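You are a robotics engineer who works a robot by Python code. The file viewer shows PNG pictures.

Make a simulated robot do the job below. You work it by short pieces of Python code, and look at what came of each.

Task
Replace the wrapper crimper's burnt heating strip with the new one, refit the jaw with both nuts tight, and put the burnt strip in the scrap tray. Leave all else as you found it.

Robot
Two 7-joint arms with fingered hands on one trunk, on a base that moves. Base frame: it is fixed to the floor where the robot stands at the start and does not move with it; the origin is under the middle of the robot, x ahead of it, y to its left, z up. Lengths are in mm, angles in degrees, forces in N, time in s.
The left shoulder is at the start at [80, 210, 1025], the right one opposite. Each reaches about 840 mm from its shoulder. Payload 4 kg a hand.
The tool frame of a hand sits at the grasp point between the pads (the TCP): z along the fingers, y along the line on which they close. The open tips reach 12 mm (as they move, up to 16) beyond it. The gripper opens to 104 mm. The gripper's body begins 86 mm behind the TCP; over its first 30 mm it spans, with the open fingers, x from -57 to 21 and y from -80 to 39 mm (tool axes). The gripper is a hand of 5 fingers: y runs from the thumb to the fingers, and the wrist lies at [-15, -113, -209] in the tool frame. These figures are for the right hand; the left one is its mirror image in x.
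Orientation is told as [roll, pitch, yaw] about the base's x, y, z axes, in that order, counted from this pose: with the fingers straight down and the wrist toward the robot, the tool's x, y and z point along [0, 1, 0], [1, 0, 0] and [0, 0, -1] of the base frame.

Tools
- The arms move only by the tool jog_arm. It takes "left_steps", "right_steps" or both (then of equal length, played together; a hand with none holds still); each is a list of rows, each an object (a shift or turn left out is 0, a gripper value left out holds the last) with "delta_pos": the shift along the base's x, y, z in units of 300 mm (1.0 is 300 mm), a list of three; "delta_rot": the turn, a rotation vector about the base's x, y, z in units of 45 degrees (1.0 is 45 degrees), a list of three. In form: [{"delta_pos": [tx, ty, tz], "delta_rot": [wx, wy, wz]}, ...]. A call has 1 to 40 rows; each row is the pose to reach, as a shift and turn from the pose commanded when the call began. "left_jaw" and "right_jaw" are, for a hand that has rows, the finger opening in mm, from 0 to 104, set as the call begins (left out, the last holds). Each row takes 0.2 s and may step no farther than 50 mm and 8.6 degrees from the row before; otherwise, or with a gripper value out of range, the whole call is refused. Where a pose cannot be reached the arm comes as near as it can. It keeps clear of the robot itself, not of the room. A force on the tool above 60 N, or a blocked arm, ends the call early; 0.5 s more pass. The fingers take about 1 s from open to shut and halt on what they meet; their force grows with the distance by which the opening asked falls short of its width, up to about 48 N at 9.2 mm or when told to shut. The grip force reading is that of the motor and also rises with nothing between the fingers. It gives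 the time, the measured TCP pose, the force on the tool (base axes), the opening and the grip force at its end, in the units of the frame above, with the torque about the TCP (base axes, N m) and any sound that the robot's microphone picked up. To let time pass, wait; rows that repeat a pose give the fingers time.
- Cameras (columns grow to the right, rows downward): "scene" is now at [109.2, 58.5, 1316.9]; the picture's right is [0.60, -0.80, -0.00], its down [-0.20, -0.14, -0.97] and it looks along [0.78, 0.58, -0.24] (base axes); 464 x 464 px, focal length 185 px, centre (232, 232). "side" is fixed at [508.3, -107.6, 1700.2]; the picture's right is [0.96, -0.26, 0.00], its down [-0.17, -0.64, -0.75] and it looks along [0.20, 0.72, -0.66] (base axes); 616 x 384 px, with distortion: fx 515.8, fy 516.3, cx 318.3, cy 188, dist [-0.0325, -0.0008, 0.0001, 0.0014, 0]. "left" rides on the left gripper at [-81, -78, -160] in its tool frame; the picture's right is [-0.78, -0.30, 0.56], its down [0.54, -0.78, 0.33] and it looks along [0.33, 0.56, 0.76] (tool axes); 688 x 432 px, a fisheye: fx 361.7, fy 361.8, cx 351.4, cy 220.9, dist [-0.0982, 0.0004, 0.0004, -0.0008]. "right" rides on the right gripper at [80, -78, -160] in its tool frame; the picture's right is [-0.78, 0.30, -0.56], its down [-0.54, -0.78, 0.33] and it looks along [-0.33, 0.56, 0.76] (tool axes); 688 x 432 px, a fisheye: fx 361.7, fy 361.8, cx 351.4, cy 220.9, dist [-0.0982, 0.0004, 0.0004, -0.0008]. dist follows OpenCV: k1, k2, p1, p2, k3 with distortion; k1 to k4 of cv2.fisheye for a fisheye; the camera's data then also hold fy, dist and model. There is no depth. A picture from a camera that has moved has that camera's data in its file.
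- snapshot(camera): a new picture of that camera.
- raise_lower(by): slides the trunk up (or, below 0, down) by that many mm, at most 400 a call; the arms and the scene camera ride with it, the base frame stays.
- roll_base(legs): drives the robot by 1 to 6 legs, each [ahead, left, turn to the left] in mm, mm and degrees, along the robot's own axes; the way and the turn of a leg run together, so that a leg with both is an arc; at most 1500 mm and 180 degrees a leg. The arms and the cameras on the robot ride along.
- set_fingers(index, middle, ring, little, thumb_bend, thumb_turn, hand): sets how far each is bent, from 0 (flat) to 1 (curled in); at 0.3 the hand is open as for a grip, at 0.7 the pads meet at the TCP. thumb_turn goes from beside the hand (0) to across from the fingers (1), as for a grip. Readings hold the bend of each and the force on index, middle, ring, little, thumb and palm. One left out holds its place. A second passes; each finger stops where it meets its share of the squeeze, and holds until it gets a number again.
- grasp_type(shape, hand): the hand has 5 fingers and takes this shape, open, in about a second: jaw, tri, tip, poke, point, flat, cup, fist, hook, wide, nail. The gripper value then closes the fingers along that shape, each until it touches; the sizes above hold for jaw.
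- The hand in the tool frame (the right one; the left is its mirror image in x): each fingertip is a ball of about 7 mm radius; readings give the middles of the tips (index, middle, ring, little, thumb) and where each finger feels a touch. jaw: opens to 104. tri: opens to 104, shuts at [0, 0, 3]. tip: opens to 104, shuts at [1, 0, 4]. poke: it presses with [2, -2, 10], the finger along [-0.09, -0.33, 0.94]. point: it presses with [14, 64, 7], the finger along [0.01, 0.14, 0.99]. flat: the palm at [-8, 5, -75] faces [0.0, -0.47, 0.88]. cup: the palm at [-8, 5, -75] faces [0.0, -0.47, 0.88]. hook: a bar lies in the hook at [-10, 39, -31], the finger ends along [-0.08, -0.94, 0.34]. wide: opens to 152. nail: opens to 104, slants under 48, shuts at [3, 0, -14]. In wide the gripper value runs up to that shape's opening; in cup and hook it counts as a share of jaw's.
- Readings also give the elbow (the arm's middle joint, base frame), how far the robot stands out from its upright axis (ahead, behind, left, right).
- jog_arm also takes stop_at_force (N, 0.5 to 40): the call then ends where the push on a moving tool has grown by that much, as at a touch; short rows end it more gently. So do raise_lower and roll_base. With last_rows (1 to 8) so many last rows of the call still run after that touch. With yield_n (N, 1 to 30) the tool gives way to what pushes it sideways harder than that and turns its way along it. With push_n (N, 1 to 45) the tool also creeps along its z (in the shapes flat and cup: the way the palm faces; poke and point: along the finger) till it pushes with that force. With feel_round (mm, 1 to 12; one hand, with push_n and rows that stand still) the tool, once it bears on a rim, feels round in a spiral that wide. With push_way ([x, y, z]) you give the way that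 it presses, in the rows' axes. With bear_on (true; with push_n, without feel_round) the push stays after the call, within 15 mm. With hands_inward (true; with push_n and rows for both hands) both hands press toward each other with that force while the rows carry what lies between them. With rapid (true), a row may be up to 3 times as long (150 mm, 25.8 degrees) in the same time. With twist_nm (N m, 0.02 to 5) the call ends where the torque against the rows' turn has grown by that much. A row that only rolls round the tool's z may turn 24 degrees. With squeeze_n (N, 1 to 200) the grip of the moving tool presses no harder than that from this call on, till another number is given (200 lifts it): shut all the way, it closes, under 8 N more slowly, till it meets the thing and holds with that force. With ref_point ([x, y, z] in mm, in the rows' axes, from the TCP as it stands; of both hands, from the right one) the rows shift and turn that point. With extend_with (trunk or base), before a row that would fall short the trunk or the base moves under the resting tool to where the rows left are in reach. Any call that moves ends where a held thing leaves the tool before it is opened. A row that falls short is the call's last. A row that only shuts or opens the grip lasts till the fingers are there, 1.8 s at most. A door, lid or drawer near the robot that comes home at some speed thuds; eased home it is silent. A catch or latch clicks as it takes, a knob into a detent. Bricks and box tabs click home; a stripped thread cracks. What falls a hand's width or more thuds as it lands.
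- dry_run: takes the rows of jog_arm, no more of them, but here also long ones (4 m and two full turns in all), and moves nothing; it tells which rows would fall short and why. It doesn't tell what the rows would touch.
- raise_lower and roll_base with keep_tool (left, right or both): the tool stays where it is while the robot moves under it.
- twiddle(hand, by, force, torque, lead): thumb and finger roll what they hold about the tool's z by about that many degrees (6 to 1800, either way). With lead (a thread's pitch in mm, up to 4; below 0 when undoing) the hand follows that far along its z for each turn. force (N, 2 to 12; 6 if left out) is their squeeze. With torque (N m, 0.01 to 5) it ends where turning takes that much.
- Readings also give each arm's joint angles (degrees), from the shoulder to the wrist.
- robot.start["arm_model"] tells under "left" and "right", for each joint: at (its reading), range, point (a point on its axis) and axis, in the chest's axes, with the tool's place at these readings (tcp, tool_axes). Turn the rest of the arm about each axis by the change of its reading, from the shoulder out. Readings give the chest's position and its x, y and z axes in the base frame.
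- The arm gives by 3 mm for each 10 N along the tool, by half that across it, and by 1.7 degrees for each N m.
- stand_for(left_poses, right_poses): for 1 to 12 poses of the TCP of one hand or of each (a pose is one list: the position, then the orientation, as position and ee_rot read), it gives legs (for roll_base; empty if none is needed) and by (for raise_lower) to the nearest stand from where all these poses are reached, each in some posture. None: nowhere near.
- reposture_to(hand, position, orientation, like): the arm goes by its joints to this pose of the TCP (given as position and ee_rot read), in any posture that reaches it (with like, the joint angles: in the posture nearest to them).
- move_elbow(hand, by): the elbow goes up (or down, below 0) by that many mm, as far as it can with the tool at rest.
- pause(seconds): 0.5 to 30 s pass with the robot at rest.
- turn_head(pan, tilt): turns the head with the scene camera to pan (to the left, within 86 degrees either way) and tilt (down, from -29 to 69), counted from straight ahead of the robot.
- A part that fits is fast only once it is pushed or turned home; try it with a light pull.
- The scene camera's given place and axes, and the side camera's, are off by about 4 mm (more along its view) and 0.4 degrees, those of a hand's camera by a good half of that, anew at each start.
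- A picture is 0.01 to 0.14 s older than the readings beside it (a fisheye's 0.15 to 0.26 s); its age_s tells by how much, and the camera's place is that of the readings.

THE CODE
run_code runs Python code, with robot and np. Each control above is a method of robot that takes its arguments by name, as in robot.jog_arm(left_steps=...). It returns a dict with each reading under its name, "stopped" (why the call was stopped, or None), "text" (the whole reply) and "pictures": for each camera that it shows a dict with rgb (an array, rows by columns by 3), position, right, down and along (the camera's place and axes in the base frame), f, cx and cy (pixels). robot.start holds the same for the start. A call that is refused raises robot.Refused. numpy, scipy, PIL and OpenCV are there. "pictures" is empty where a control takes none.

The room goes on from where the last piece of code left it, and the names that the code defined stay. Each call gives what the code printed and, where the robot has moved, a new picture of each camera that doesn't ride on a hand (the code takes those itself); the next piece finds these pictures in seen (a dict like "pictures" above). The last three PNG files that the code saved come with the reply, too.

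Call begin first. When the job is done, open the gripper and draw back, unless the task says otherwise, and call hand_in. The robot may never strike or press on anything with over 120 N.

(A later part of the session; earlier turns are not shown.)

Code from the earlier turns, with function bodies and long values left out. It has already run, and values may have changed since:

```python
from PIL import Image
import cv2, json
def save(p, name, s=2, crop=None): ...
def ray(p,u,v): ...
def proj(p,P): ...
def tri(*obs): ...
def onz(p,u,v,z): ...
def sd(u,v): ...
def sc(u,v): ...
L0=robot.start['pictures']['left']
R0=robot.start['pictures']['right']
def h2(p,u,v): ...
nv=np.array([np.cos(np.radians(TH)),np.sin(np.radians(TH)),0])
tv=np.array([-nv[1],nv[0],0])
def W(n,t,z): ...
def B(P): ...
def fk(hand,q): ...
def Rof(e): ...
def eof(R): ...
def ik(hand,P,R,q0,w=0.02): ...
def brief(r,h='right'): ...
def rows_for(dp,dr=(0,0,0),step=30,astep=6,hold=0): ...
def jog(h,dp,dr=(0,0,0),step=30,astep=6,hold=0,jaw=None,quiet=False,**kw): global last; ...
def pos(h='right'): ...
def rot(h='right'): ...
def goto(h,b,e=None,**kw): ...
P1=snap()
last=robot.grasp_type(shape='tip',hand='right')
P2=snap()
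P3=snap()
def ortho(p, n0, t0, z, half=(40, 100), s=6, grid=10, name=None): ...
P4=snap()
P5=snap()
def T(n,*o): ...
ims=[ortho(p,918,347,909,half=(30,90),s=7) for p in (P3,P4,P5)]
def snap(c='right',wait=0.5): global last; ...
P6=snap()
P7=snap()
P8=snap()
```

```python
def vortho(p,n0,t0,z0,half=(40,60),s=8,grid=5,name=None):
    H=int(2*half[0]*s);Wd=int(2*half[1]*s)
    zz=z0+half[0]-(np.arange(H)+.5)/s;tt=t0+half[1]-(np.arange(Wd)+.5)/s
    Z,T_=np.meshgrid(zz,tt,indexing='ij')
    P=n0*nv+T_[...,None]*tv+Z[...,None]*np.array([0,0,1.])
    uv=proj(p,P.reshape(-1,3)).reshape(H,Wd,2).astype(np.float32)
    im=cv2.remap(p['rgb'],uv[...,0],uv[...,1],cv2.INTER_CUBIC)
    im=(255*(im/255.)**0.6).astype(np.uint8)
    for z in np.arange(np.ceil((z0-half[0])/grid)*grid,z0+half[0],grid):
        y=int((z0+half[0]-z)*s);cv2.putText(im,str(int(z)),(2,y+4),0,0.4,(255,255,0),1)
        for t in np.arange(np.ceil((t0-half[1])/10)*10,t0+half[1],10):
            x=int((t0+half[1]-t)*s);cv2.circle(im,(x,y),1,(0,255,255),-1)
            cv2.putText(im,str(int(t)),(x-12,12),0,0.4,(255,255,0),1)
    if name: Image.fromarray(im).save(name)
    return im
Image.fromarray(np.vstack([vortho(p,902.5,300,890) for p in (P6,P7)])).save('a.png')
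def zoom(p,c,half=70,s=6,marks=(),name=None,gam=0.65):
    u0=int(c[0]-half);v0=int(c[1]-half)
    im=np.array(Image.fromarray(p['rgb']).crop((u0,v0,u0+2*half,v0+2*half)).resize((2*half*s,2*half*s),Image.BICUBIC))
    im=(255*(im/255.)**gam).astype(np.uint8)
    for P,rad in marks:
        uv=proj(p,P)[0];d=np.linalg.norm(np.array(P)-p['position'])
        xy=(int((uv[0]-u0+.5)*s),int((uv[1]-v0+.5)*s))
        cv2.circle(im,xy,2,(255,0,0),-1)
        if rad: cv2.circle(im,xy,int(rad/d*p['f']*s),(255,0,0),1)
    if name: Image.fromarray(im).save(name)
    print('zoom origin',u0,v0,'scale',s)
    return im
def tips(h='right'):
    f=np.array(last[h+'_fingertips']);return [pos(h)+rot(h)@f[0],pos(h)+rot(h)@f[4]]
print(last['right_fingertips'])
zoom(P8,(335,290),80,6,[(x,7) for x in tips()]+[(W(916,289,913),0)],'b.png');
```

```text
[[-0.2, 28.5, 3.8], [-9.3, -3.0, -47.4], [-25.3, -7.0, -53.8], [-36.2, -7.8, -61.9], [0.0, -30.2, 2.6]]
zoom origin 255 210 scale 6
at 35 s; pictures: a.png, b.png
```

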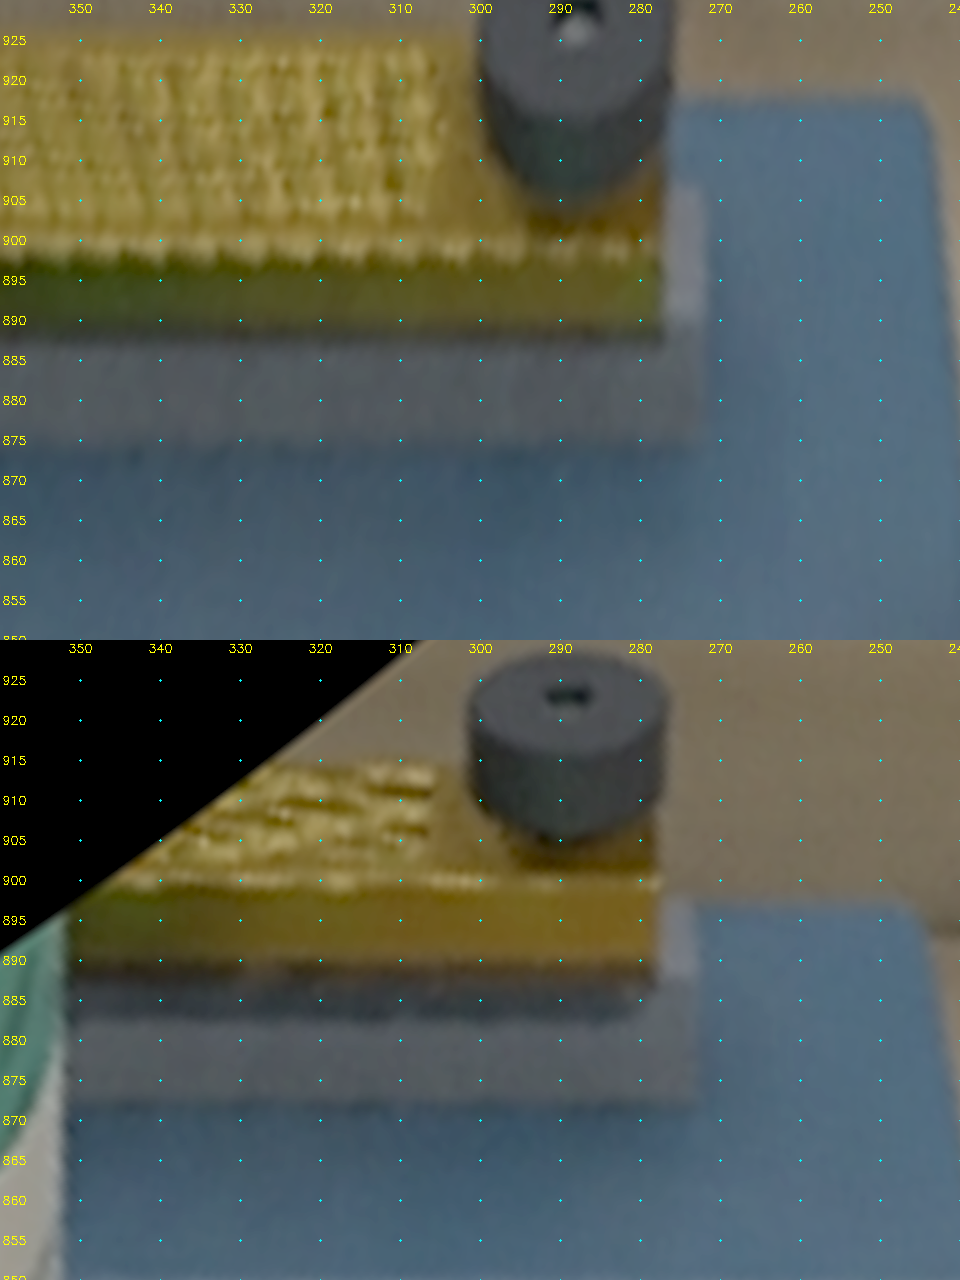

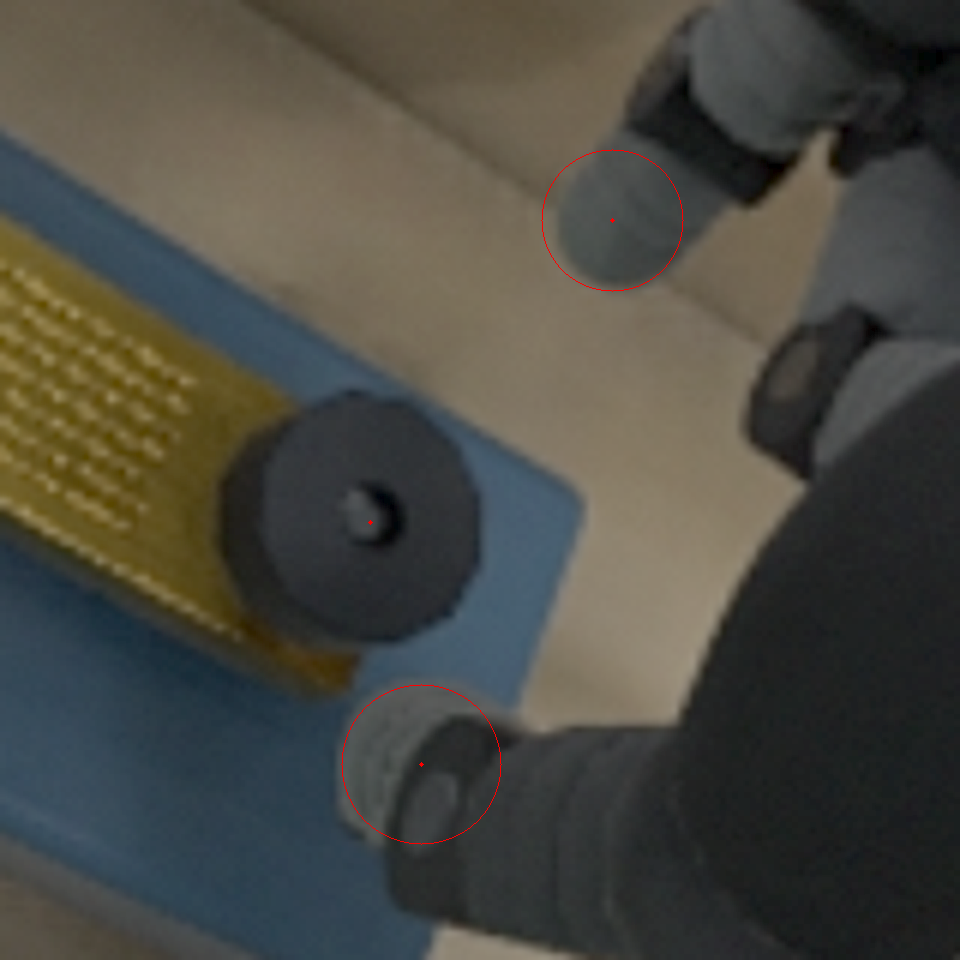

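```python
goto('right',(916.8,288.7,912.5),(0,0,0),step=8,stop_at_force=4)
jog('right',(0,0,0),jaw=0,squeeze_n=6,hold=2)
print(last['right_fingertips'])
P9=snap();zoom(P9,(335,290),80,6,[(x,7) for x in tips()]+[(W(916.5,288.7,914),0)],'b.png');brief(last)
```

```text
t 36.3 stop: None | B [917.9 288.6 912.6] rot [0.2, 0.0, 11.7] F [-0.9, -0.2, -0.1] M [0.0, -0.02, 0.01] w 44.0 g 0.1 ff [0.1, 0.0, 0.0, 0.0, 0.0, 0.1]
   > right joints allow a turn about the tool's z of: [80.0, -90.0]
t 38.2 stop: None | B [917.4 288.5 912.9] rot [0.2, 0.0, 11.7] F [0.2, -0.2, 0.8] M [0.02, 0.0, 0.0] w 20.9 g 5.2 ff [4.1, 0.0, 0.1, 0.1, 4.2, 0.0]
   > right joints allow a turn about the tool's z of: [80.0, -90.0]
[[0.2, 18.5, 3.8], [-8.6, -2.8, -53.0], [-25.4, -7.0, -61.0], [-36.4, -7.5, -66.7], [-0.3, -20.4, 2.5]]
zoom origin 255 210 scale 6
t 38.7 stop: None | B [917.5 288.3 912.7] rot [0.1, 0.0, 11.7] F [-1.0, -1.1, 0.3] M [0.0, -0.05, 0.0] w 22.1 g 5.7 ff [4.8, 0.1, 0.0, 0.0, 5.4, 0.1]
at 39 s; pictures: scene, side, b.png
```

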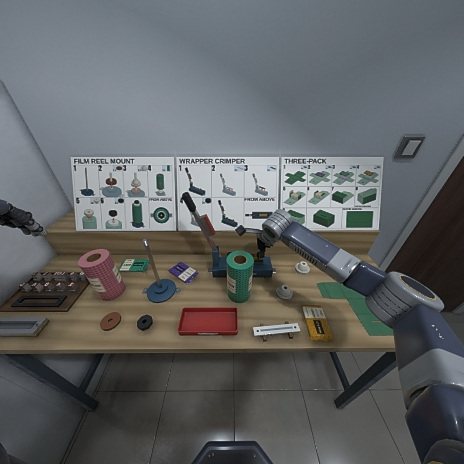

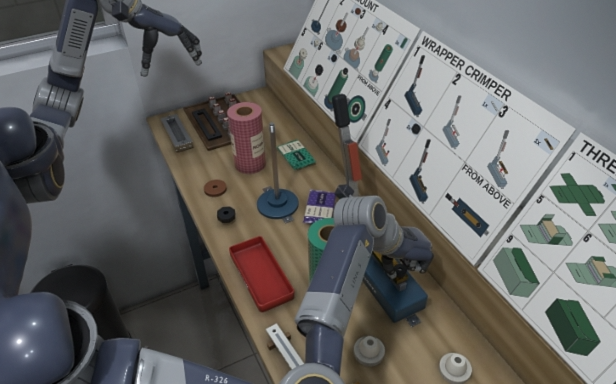

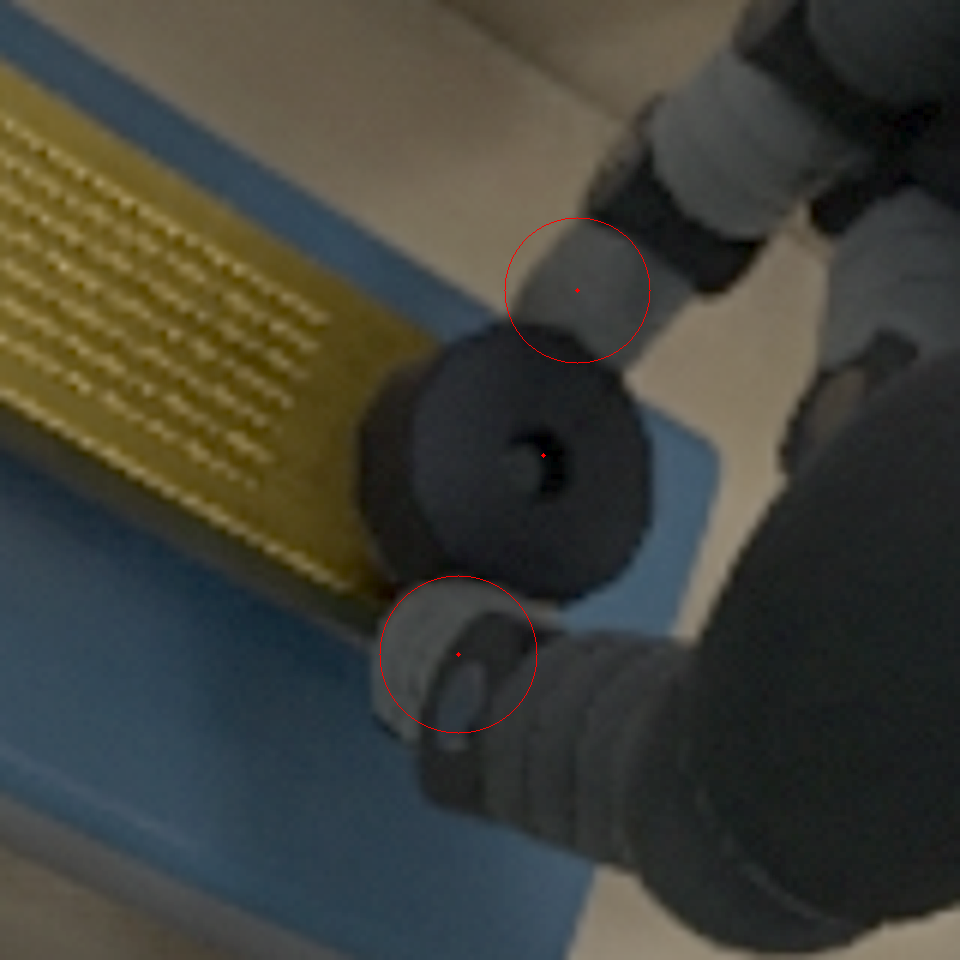

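```python
last=robot.twiddle(hand='right',by=-360,force=8,lead=-1.0);brief(last);print(last['right_fingertips'])
P10=snap();zoom(P10,(335,290),80,6,[(x,7) for x in tips()]+[(W(916.5,288.7,913),0)],'b.png');brief(last)
```

```text
t 80.1 stop: None | B [915.5 290.9 914.7] rot [0.0, -0.6, 71.9] F [0.0, 0.4, 0.4] M [-0.03, 0.0, 0.0] w 32.0 g 0.1 ff [0.0, 0.0, 0.1, 0.1, 0.0, 0.1]
   > fingers rolled: -360.0
   > strokes: 4
[[0.6, 23.0, 3.8], [-8.0, -4.0, -47.8], [-25.7, -6.9, -55.5], [-36.1, -8.6, -62.0], [0.6, -23.1, 2.9]]
zoom origin 255 210 scale 6
t 80.6 stop: None | B [915.5 290.9 914.8] rot [0.0, -0.6, 71.9] F [0.3, 0.8, 0.1] M [0.0, -0.01, -0.01] w 32.0 g 0.1 ff [0.0, 0.1, 0.0, 0.0, 0.1, 0.0]
at 81 s; pictures: scene, side, b.png
```

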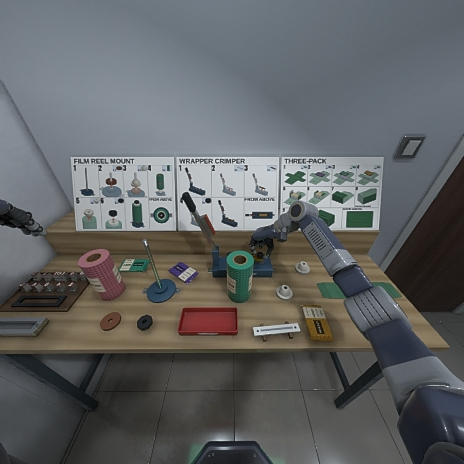

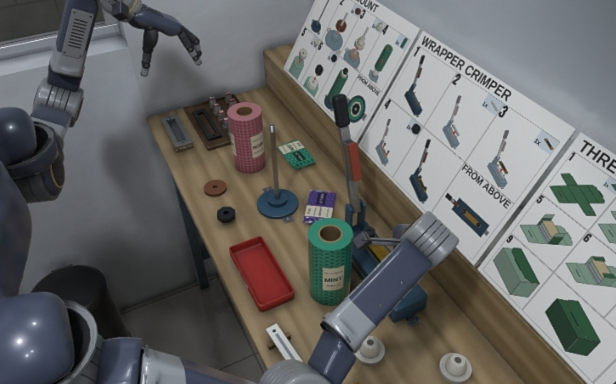

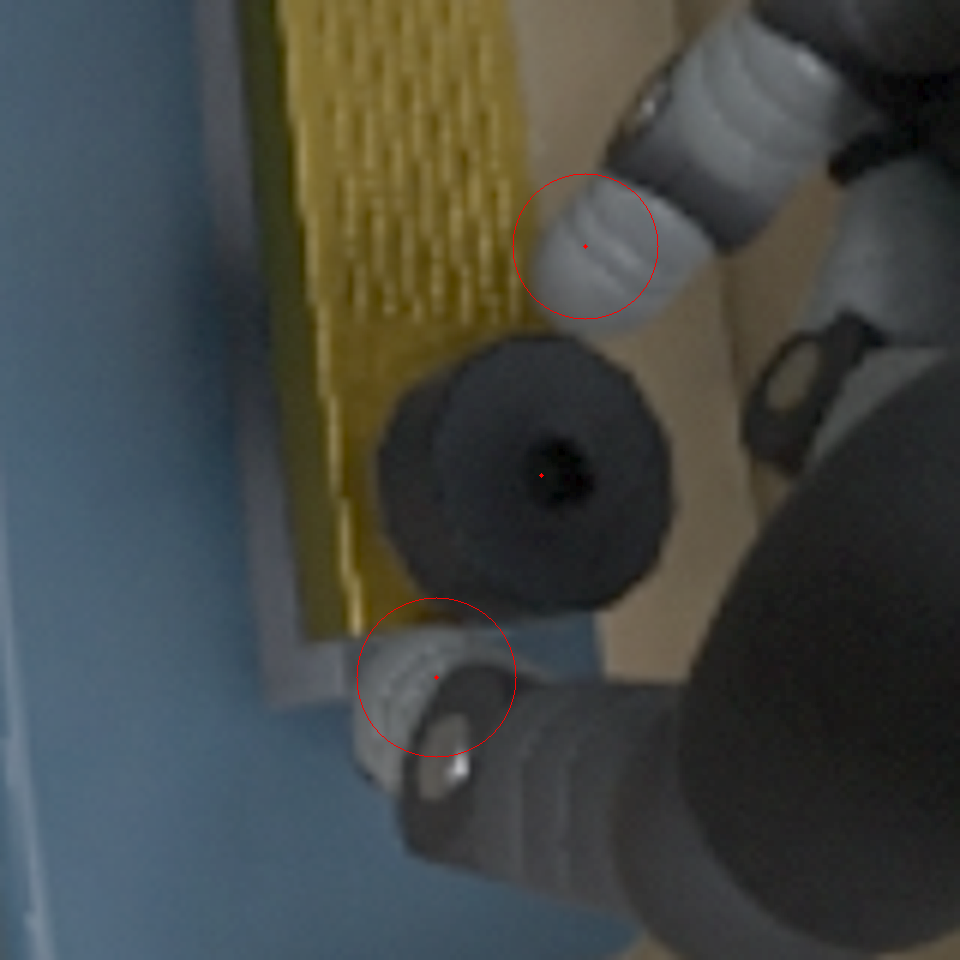

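```python
import time;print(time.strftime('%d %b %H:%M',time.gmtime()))
def zline(p,u,v,n,t):
    o,d=ray(p,u,v);P=W(n,t,0);s=((P-o)[:2]@d[:2])/(d[:2]@d[:2]);X=o+s*d;return B(X)
print(zline(P9,255+533/6-.5,210+464/6-.5,916.3,288.8),zline(P10,255+553/6-.5,210+476/6-.5,916.3,288.8))
goto('right',(916.8,288.7,914.5),(0,0,0),jaw=38)
goto('right',(916.8,288.7,914.5),(0,0,0))
P11=snap();zoom(P11,(335,290),80,6,[(x,7) for x in tips()]+[(W(916.3,288.8,913),0)],'a.png');brief(last)
last=robot.twiddle(hand='right',by=-720,force=7,lead=-2.0);brief(last);print(last['right_fingertips'])
P12=snap();zoom(P12,(335,290),80,6,[(x,7) for x in tips()]+[(W(916.3,288.8,913),0)],'b.png');brief(last)
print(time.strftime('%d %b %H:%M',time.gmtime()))
```

```text
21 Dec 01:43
[916.  288.5 912.3] [916.4 288.3 914.9]
t 83.0 stop: None | B [918.1 288.5 915.9] rot [0.1, -0.3, 11.9] F [0.4, -0.7, 0.0] M [-0.01, -0.03, 0.02] w 37.0 g 0.1 ff [0.0, 0.0, 0.1, 0.0, 0.0, 0.0]
   > right joints allow a turn about the tool's z of: [90.0, -90.0]
t 83.3 stop: None | B [915.6 289.4 912. ] rot [0.1, -0.3, 12.0] F [-0.4, 0.3, 0.7] M [0.01, 0.0, 0.02] w 37.0 g 0.1 ff [0.0, 0.0, 0.0, 0.1, 0.0, 0.0]
   > right joints allow a turn about the tool's z of: [90.0, -90.0]
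zoom origin 255 210 scale 6
t 83.8 stop: None | B [915.6 289.4 912. ] rot [0.1, -0.3, 12.0] F [-0.4, -1.0, 0.0] M [-0.01, 0.0, -0.01] w 37.0 g 0.1 ff [0.0, 0.0, 0.1, 0.1, 0.1, 0.1]
t 146.9 stop: None | B [918.2 290.1 916.8] rot [0.3, 0.8, 82.0] F [0.3, 0.3, 0.3] M [0.0, -0.04, -0.02] w 30.6 g 0.1 ff [0.0, 0.0, 0.0, 0.0, 0.0, 0.0]
   > fingers rolled: -550.0
   > strokes: 6
[[0.2, 22.7, 3.7], [-8.7, -3.4, -46.7], [-25.7, -6.9, -55.5], [-36.6, -7.5, -62.8], [0.4, -23.8, 3.7]]
zoom origin 255 210 scale 6
t 147.4 stop: None | B [918.2 290.1 916.9] rot [0.3, 0.8, 82.0] F [-0.3, 0.0, 0.2] M [0.0, -0.01, -0.03] w 30.6 g 0.0 ff [0.0, 0.0, 0.0, 0.0, 0.1, 0.1]
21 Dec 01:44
at 147 s; pictures: scene, side, a.png, b.png
```

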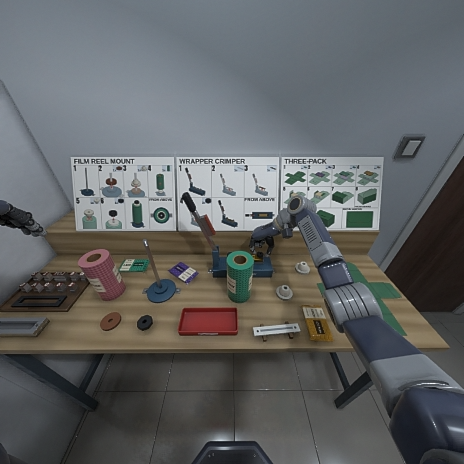

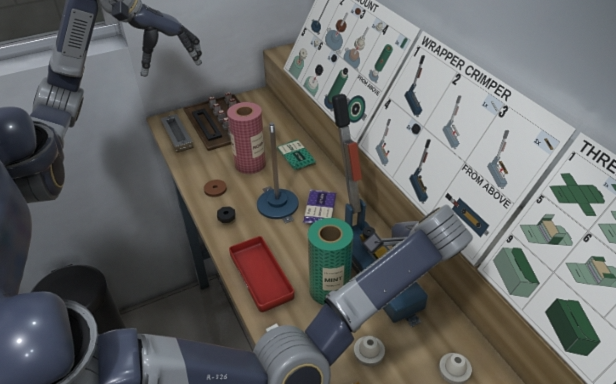

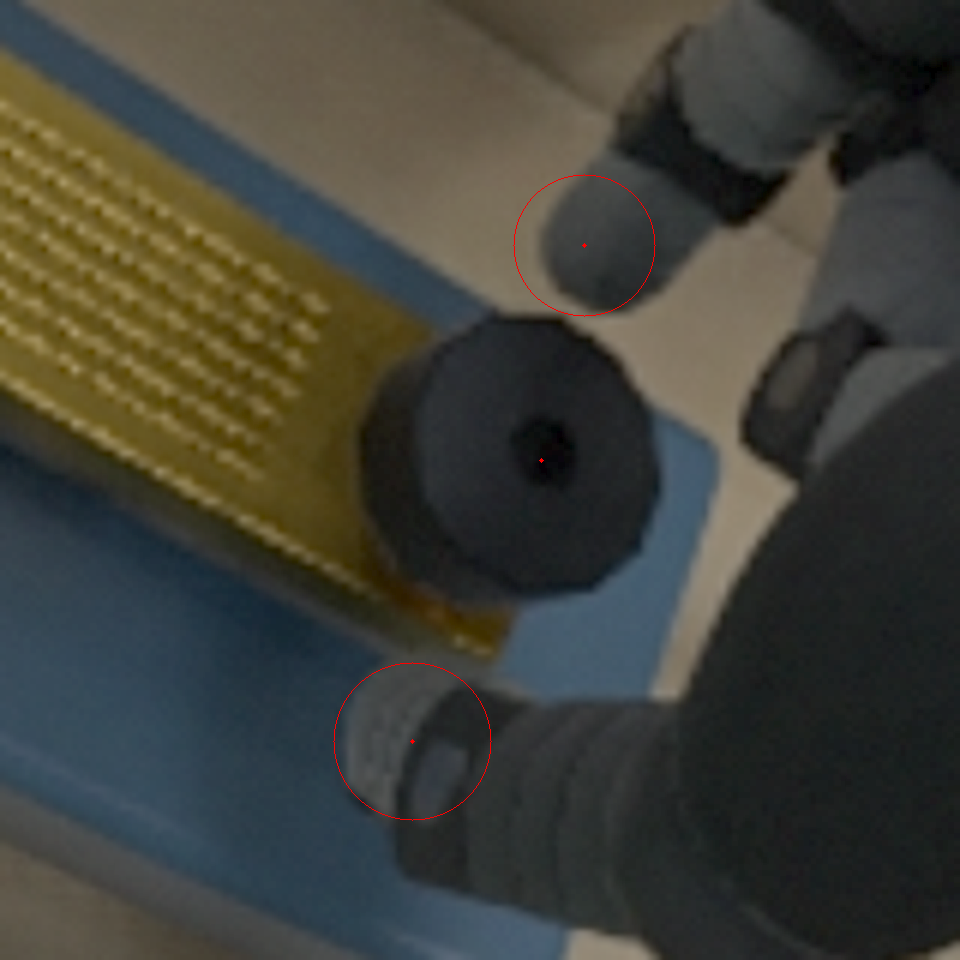

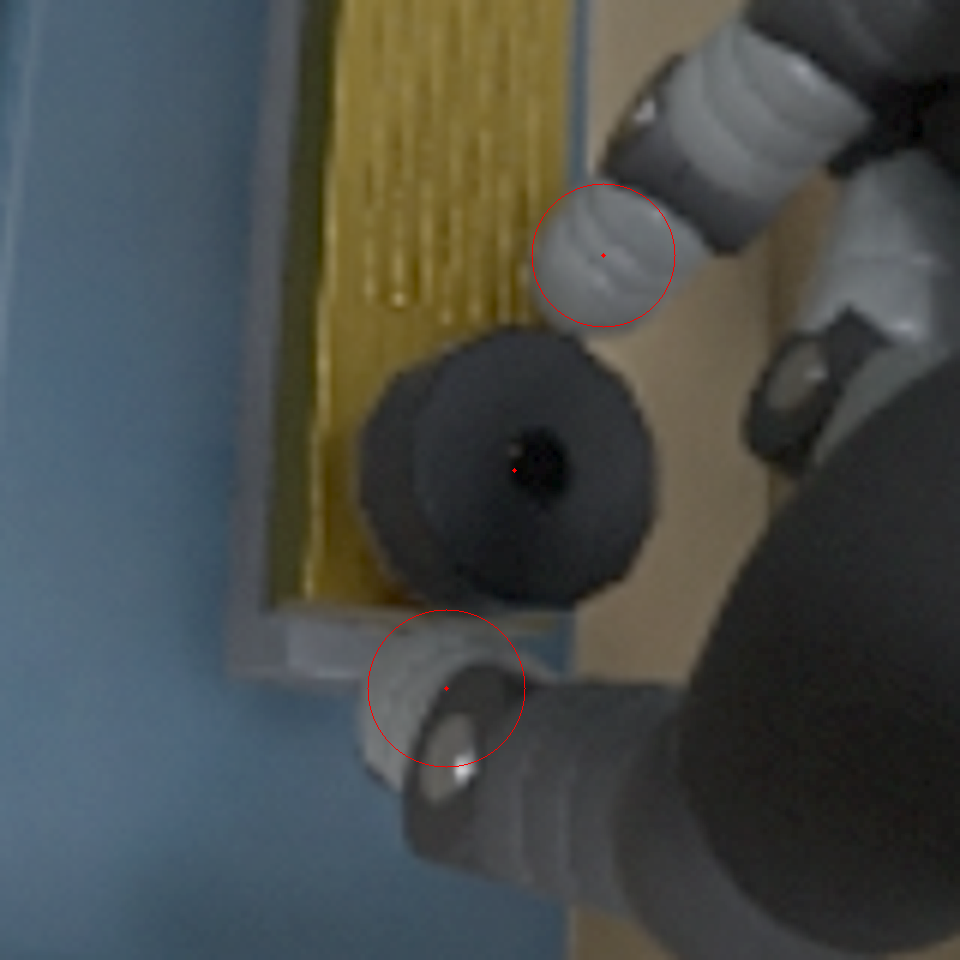

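```python
print(zline(P11,255+540/6-.5,210+454/6-.5,916.3,288.8),zline(P12,255+535/6-.5,210+465/6-.5,916.3,288.8))
goto('right',(916.8,288.7,916),(0,0,0),jaw=38,hold=2)
last=robot.twiddle(hand='right',by=-540,force=7,lead=-1.5);brief(last);print(last['right_fingertips'])
P13=snap();zoom(P13,(335,290),80,6,[(x,7) for x in tips()]+[(W(916.3,288.8,913),0)],'b.png');brief(last)
```

```text
[916.7 289.2 913.2] [916.3 288.7 916.5]
t 150.3 stop: None | B [914.9 288.4 915.9] rot [-0.1, 0.0, 12.0] F [0.3, -0.8, -0.1] M [0.04, 0.0, -0.04] w 36.9 g 0.0 ff [0.0, 0.0, 0.1, 0.0, 0.0, 0.1]
   > right joints allow a turn about the tool's z of: [90.0, -90.0]
t 214.2 stop: None | B [916.4 290.1 920. ] rot [0.6, 0.7, 71.6] F [0.0, -0.9, 1.4] M [0.01, 0.0, 0.01] w 30.2 g 0.0 ff [0.0, 0.0, 0.0, 0.1, 0.0, 0.0]
   > fingers rolled: -540.0
   > strokes: 6
[[0.9, 23.6, 5.0], [-8.7, -3.4, -46.7], [-25.7, -6.9, -55.5], [-35.6, -9.6, -61.7], [0.8, -25.1, 3.6]]
zoom origin 255 210 scale 6
t 214.7 stop: None | B [916.4 290.1 920. ] rot [0.6, 0.7, 71.6] F [-0.2, -0.1, -0.3] M [0.0, -0.03, 0.0] w 30.2 g 0.0 ff [0.0, 0.1, 0.0, 0.1, 0.0, 0.0]
at 215 s; pictures: scene, side, b.png
```

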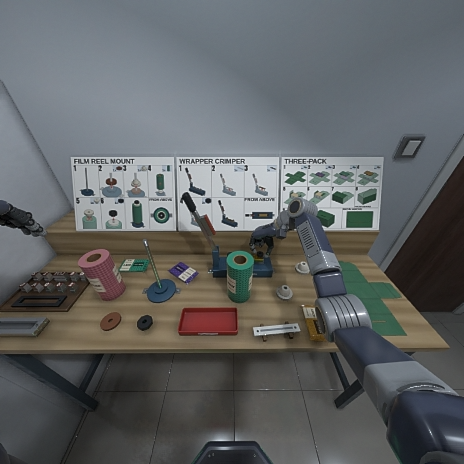

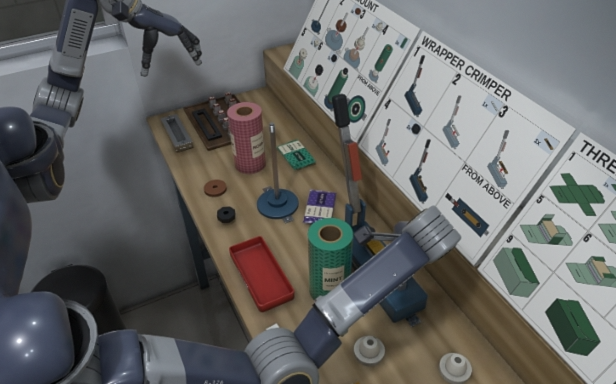

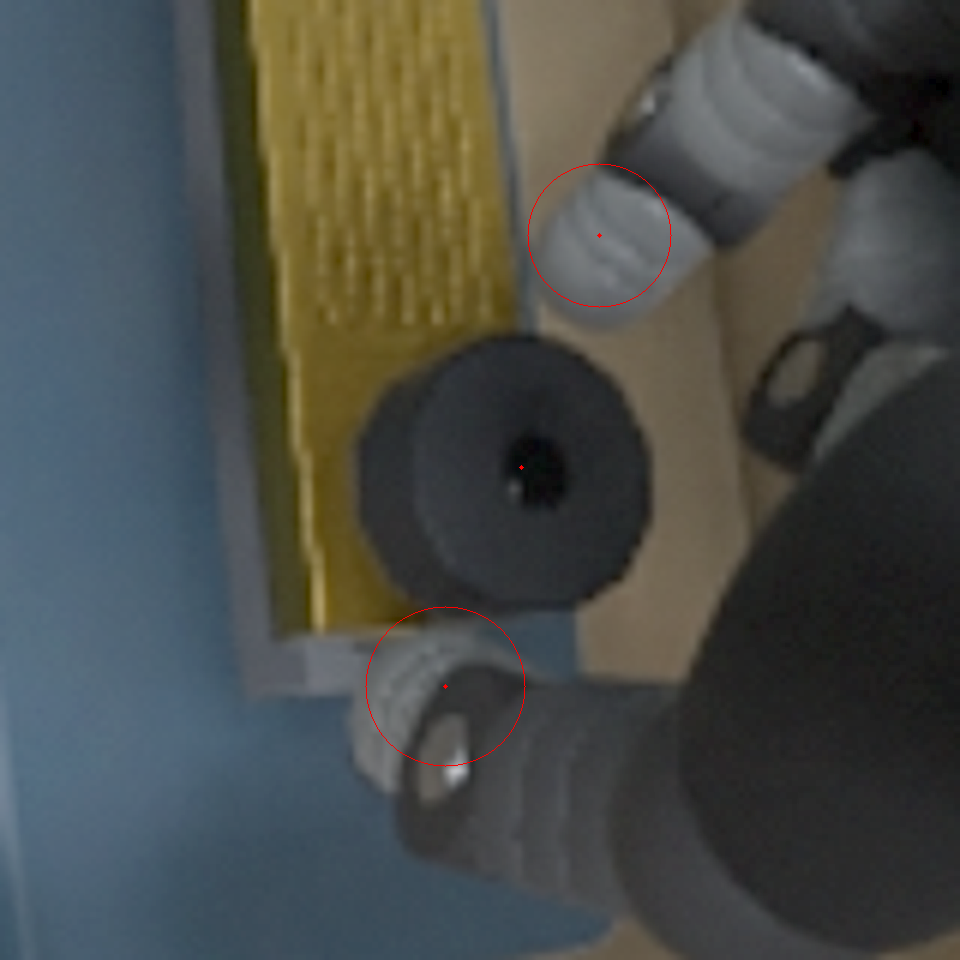

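```python
goto('right',(916.5,288.7,914.5),(0,0,0),jaw=38,hold=2)
P14=snap();zoom(P14,(335,290),80,6,[(x,7) for x in tips()]+[(W(916.3,288.8,913),0)],'a.png')
last=robot.twiddle(hand='right',by=-540,force=8,lead=-1.0);brief(last);print(last['right_fingertips'])
P15=snap();zoom(P15,(335,290),80,6,[(x,7) for x in tips()]+[(W(916.3,288.8,913),0)],'b.png');brief(last)
```

```text
t 217.2 stop: None | B [916.7 290.  914. ] rot [-0.1, -0.1, 11.9] F [-0.2, -0.5, -0.4] M [-0.01, -0.02, -0.01] w 33.4 g 0.1 ff [0.0, 0.1, 0.0, 0.0, 0.1, 0.0]
   > right joints allow a turn about the tool's z of: [90.0, -90.0]
zoom origin 255 210 scale 6
t 234.5 stop: it has come off its thread and is still held | B [914.5 292.1 920.8] rot [-0.3, 0.1, 82.2] F [0.9, 0.1, -0.5] M [0.0, 0.0, 0.04] w 20.8 g 8.1 ff [7.7, 0.0, 0.0, 0.1, 7.2, 0.0]
   > fingers rolled: -190.0
   > strokes: 2
   > stopped: it has come off its thread and is still held
[[0.8, 16.5, 4.2], [-8.5, -3.4, -58.8], [-25.2, -3.6, -66.8], [-36.6, -5.6, -71.5], [0.5, -20.3, 3.4]]
zoom origin 255 210 scale 6
t 235.0 stop: None | B [914.4 292.2 920.7] rot [-0.3, 0.1, 82.2] F [-0.1, 1.1, -1.3] M [0.0, 0.01, 0.03] w 21.6 g 6.7 ff [7.1, 0.0, 0.0, 0.1, 6.6, 0.1]
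at 235 s; pictures: scene, side, a.png, b.png
```

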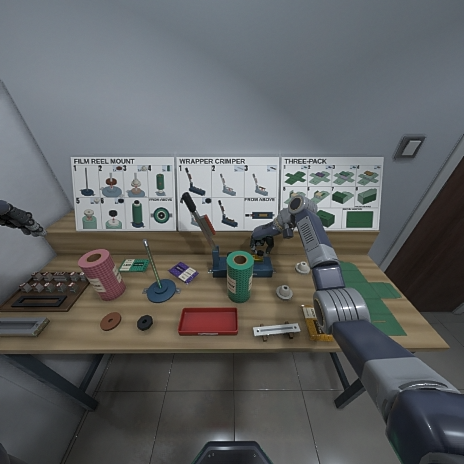

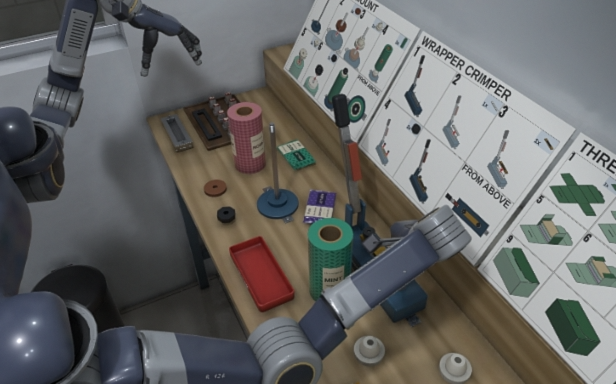

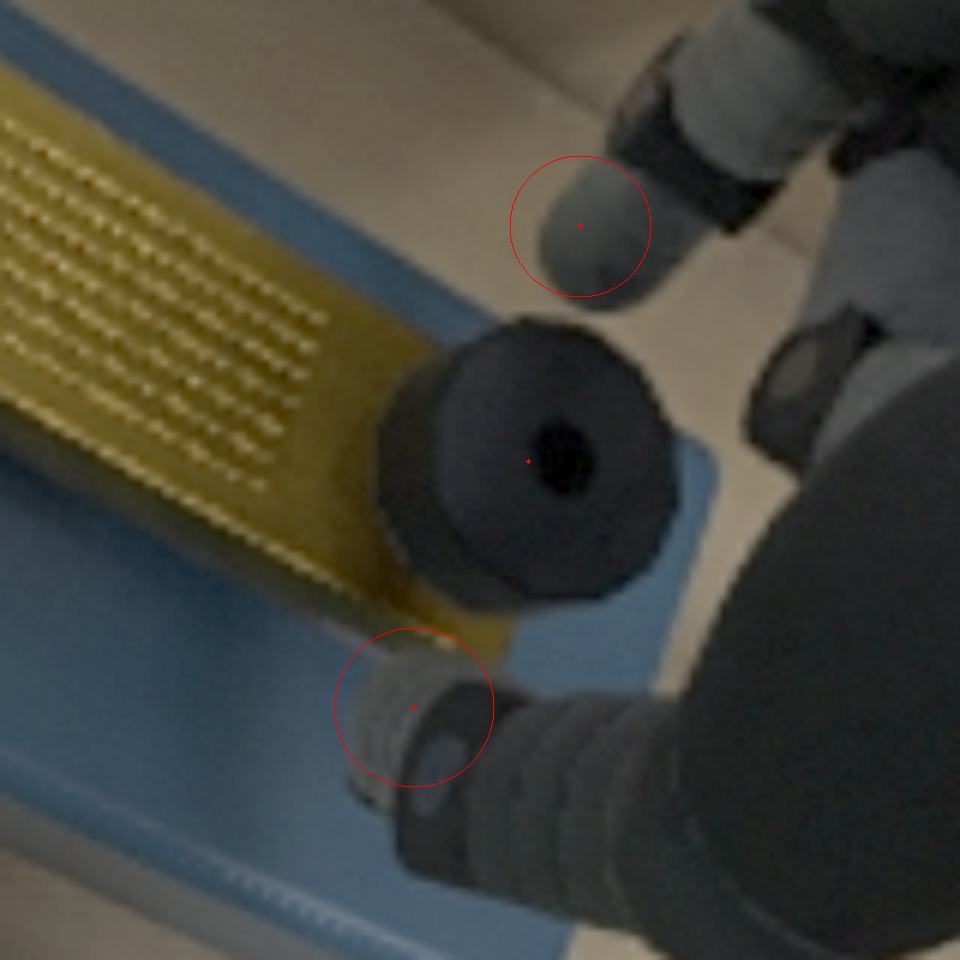

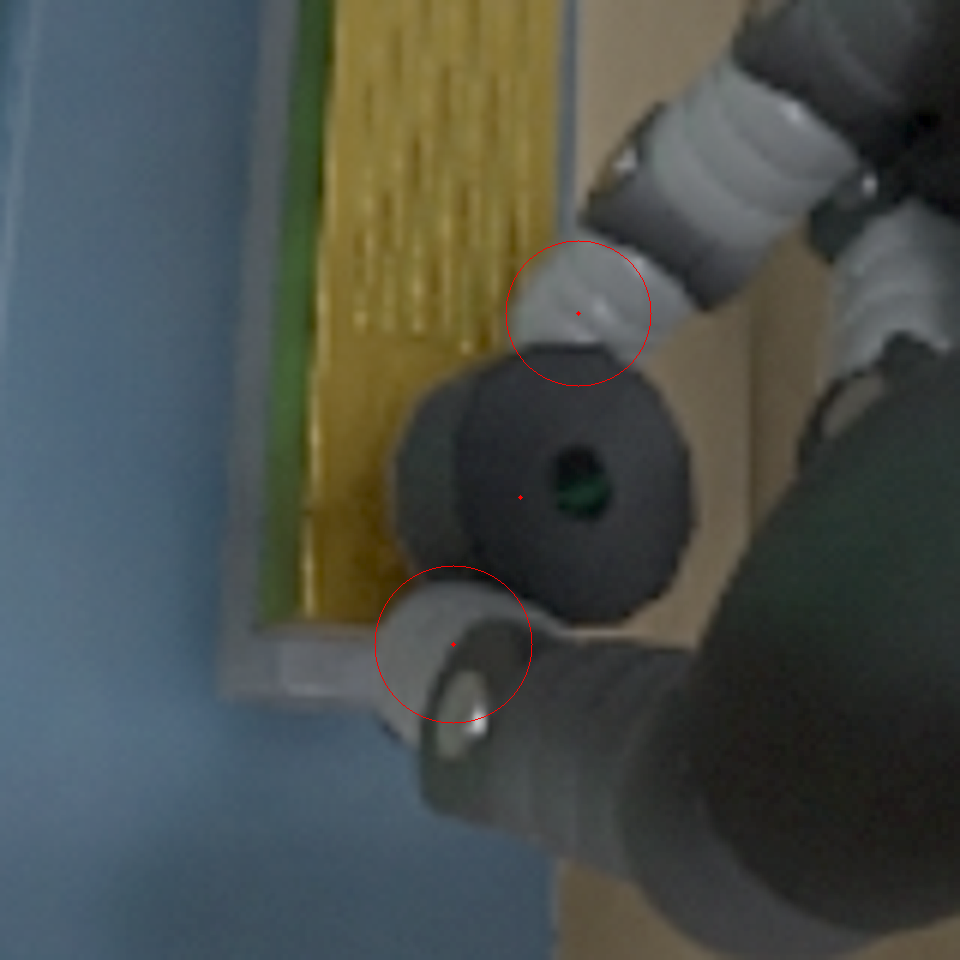

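```python
jog('right',(0,0,24),step=6,stop_at_force=5)
goto('right',(915,285,960),(0,0,0),step=15)
P16=snap();save(P16,'a.png',2)
goto('right',(900,170,960),(0,0,0),step=20)
goto('right',(812,140,900),(0,0,0),step=20)
P17=snap();save(P17,'b.png',2)
```

```text
t 236.4 stop: None | B [915.8 292.7 944.5] rot [-0.3, 0.1, 82.2] F [0.2, 0.1, 0.4] M [-0.03, -0.02, 0.01] w 20.6 g 5.8 ff [5.6, 0.0, 0.0, 0.0, 5.6, 0.0]
   > right joints allow a turn about the tool's z of: [160.0, -20.0]
t 239.3 stop: None | B [914.7 284.4 959.3] rot [0.2, 0.0, 12.3] F [0.4, -0.7, 0.7] M [0.0, -0.05, -0.01] w 20.6 g 6.3 ff [5.5, 0.1, 0.0, 0.0, 5.5, 0.0]
   > right joints allow a turn about the tool's z of: [90.0, -90.0]
t 241.8 stop: stopped in row 6 (right hand): the held thing left the tool; the commanded pose is now the measured one | B [900.1 169.6 961.1] rot [0.0, 0.1, 11.9] F [-0.2, 0.0, -0.4] M [-0.01, -0.02, 0.01] w 5.3 g 0.1 ff [0.0, 0.0, 0.0, 0.0, 0.0, 0.1]
   > right joints allow a turn about the tool's z of: [110.0, -90.0]
   > heard: thud
   > stopped in row 6 (right hand): the held thing left the tool; the commanded pose is now the measured one
t 243.8 stop: None | B [813.1 140.5 898.9] rot [0.0, 0.0, 11.8] F [0.0, -0.2, 0.0] M [0.02, -0.01, -0.03] w 0.2 g 6.0 ff [0.0, 0.1, 0.0, 0.0, 0.0, 0.0]
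   > right joints allow a turn about the tool's z of: [160.0, -140.0]
at 246 s; pictures: scene, side, a.png, b.png
```

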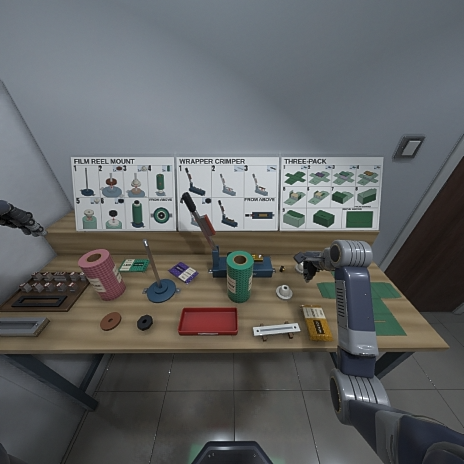

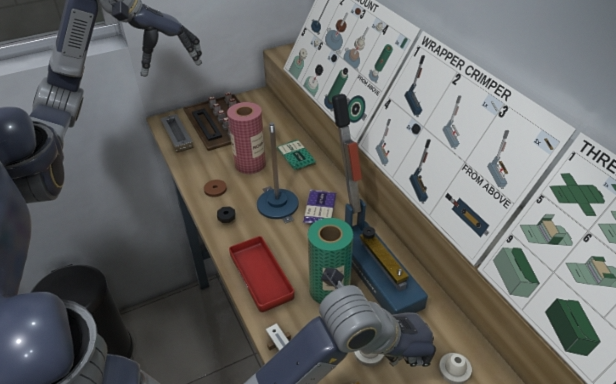

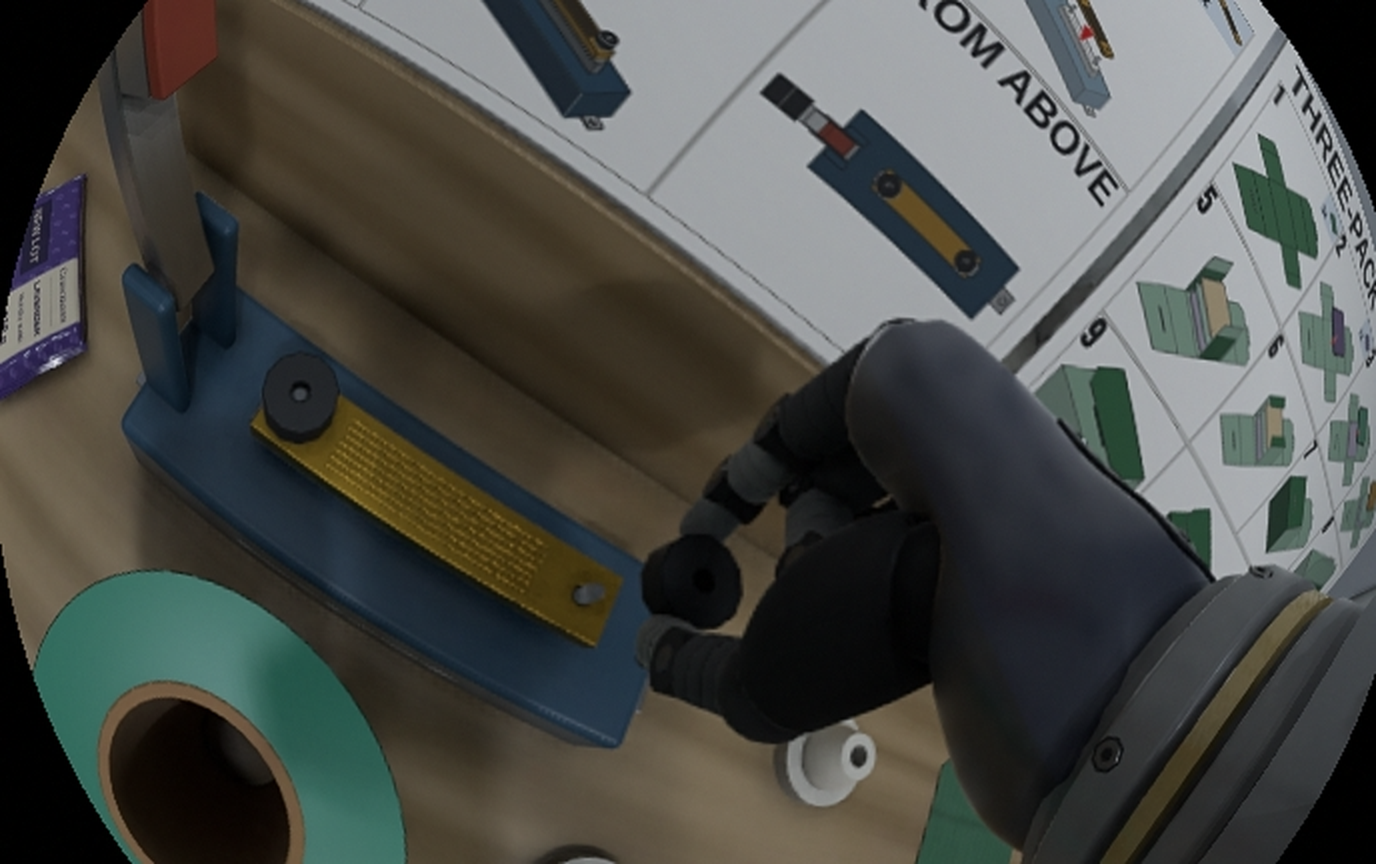

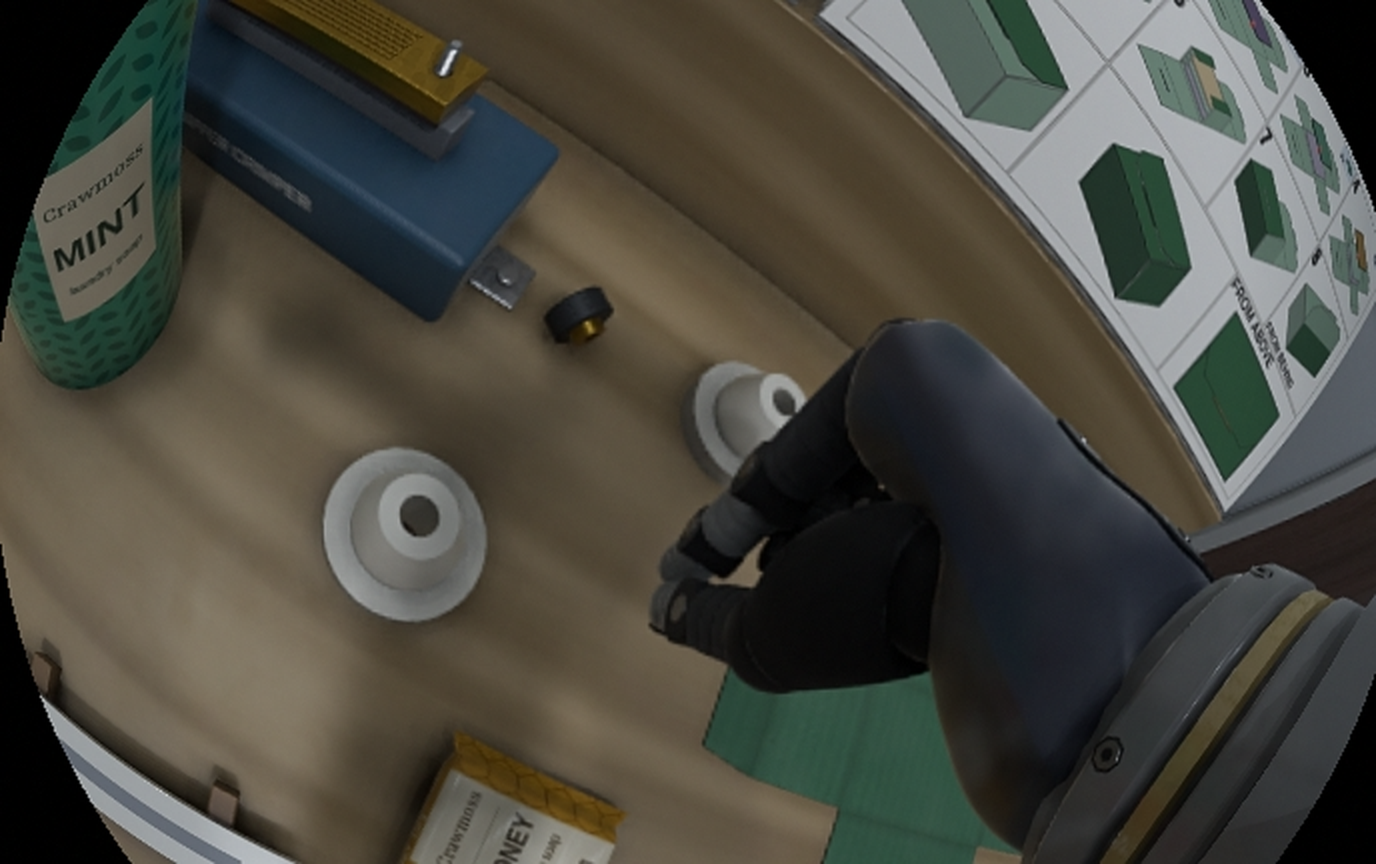

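```python
goto('right',(860,140,930),(0,0,0))
last=robot.grasp_type(shape='tri',hand='right');print(last['right_fingertips'])
for w in (44,26):
    jog('right',(0,0,0),jaw=w,hold=3,quiet=True);print(w,last['right_fingertips'],last['right_bend'])
Pt=snap();save(Pt,'c.png',2)
last=robot.grasp_type(shape='tip',hand='right')
goto('right',(925,130,905),(0,0,0),jaw=44)
P18=snap();save(P18,'a.png',2)
goto('right',(917,170,895),(0,0,45))
P19=snap();save(P19,'b.png',2)
```

```text
t 249.1 stop: None | B [859.7 139.7 930.3] rot [-0.1, -0.2, 12.0] F [1.1, 0.7, -0.6] M [0.03, 0.0, 0.01] w 0.2 g 6.1 ff [0.0, 0.1, 0.0, 0.0, 0.0, 0.0]
   > right joints allow a turn about the tool's z of: [130.0, -110.0]
[[6.3, 55.8, 3.7], [-8.6, 57.4, 4.1], [-25.1, -6.8, -55.0], [-37.1, -7.9, -61.6], [-0.5, -57.9, 1.5]]
44 [[8.9, 28.9, 3.9], [-9.4, 29.1, 4.2], [-25.1, -6.8, -55.0], [-36.7, -7.8, -61.1], [-0.6, -30.1, 2.4]] [0.53, 0.53, 0.95, 0.96, 0.53, 1.0]
26 [[9.4, 20.1, 4.7], [-8.8, 20.3, 3.4], [-25.1, -6.8, -55.0], [-35.9, -7.9, -61.3], [0.1, -21.4, 3.0]] [0.6, 0.6, 0.95, 0.96, 0.6, 1.0]
t 257.2 stop: None | B [923.8 129.9 904.4] rot [-0.1, -0.1, 12.0] F [-0.2, 0.0, 1.2] M [-0.01, -0.01, 0.0] w 48.9 g 0.0 ff [0.0, 0.1, 0.0, 0.1, 0.1, 0.1]
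   > right joints allow a turn about the tool's z of: [100.0, -70.0]
t 259.9 stop: None | B [918.4 170.5 895.5] rot [0.5, 0.2, 57.2] F [-0.1, -0.3, 0.1] M [0.01, -0.01, -0.03] w 43.3 g 0.0 ff [0.0, 0.0, 0.1, 0.0, 0.0, 0.0]
   > right joints allow a turn about the tool's z of: [140.0, -30.0]
at 260 s; pictures: scene, side, c.png, a.png, b.png
```

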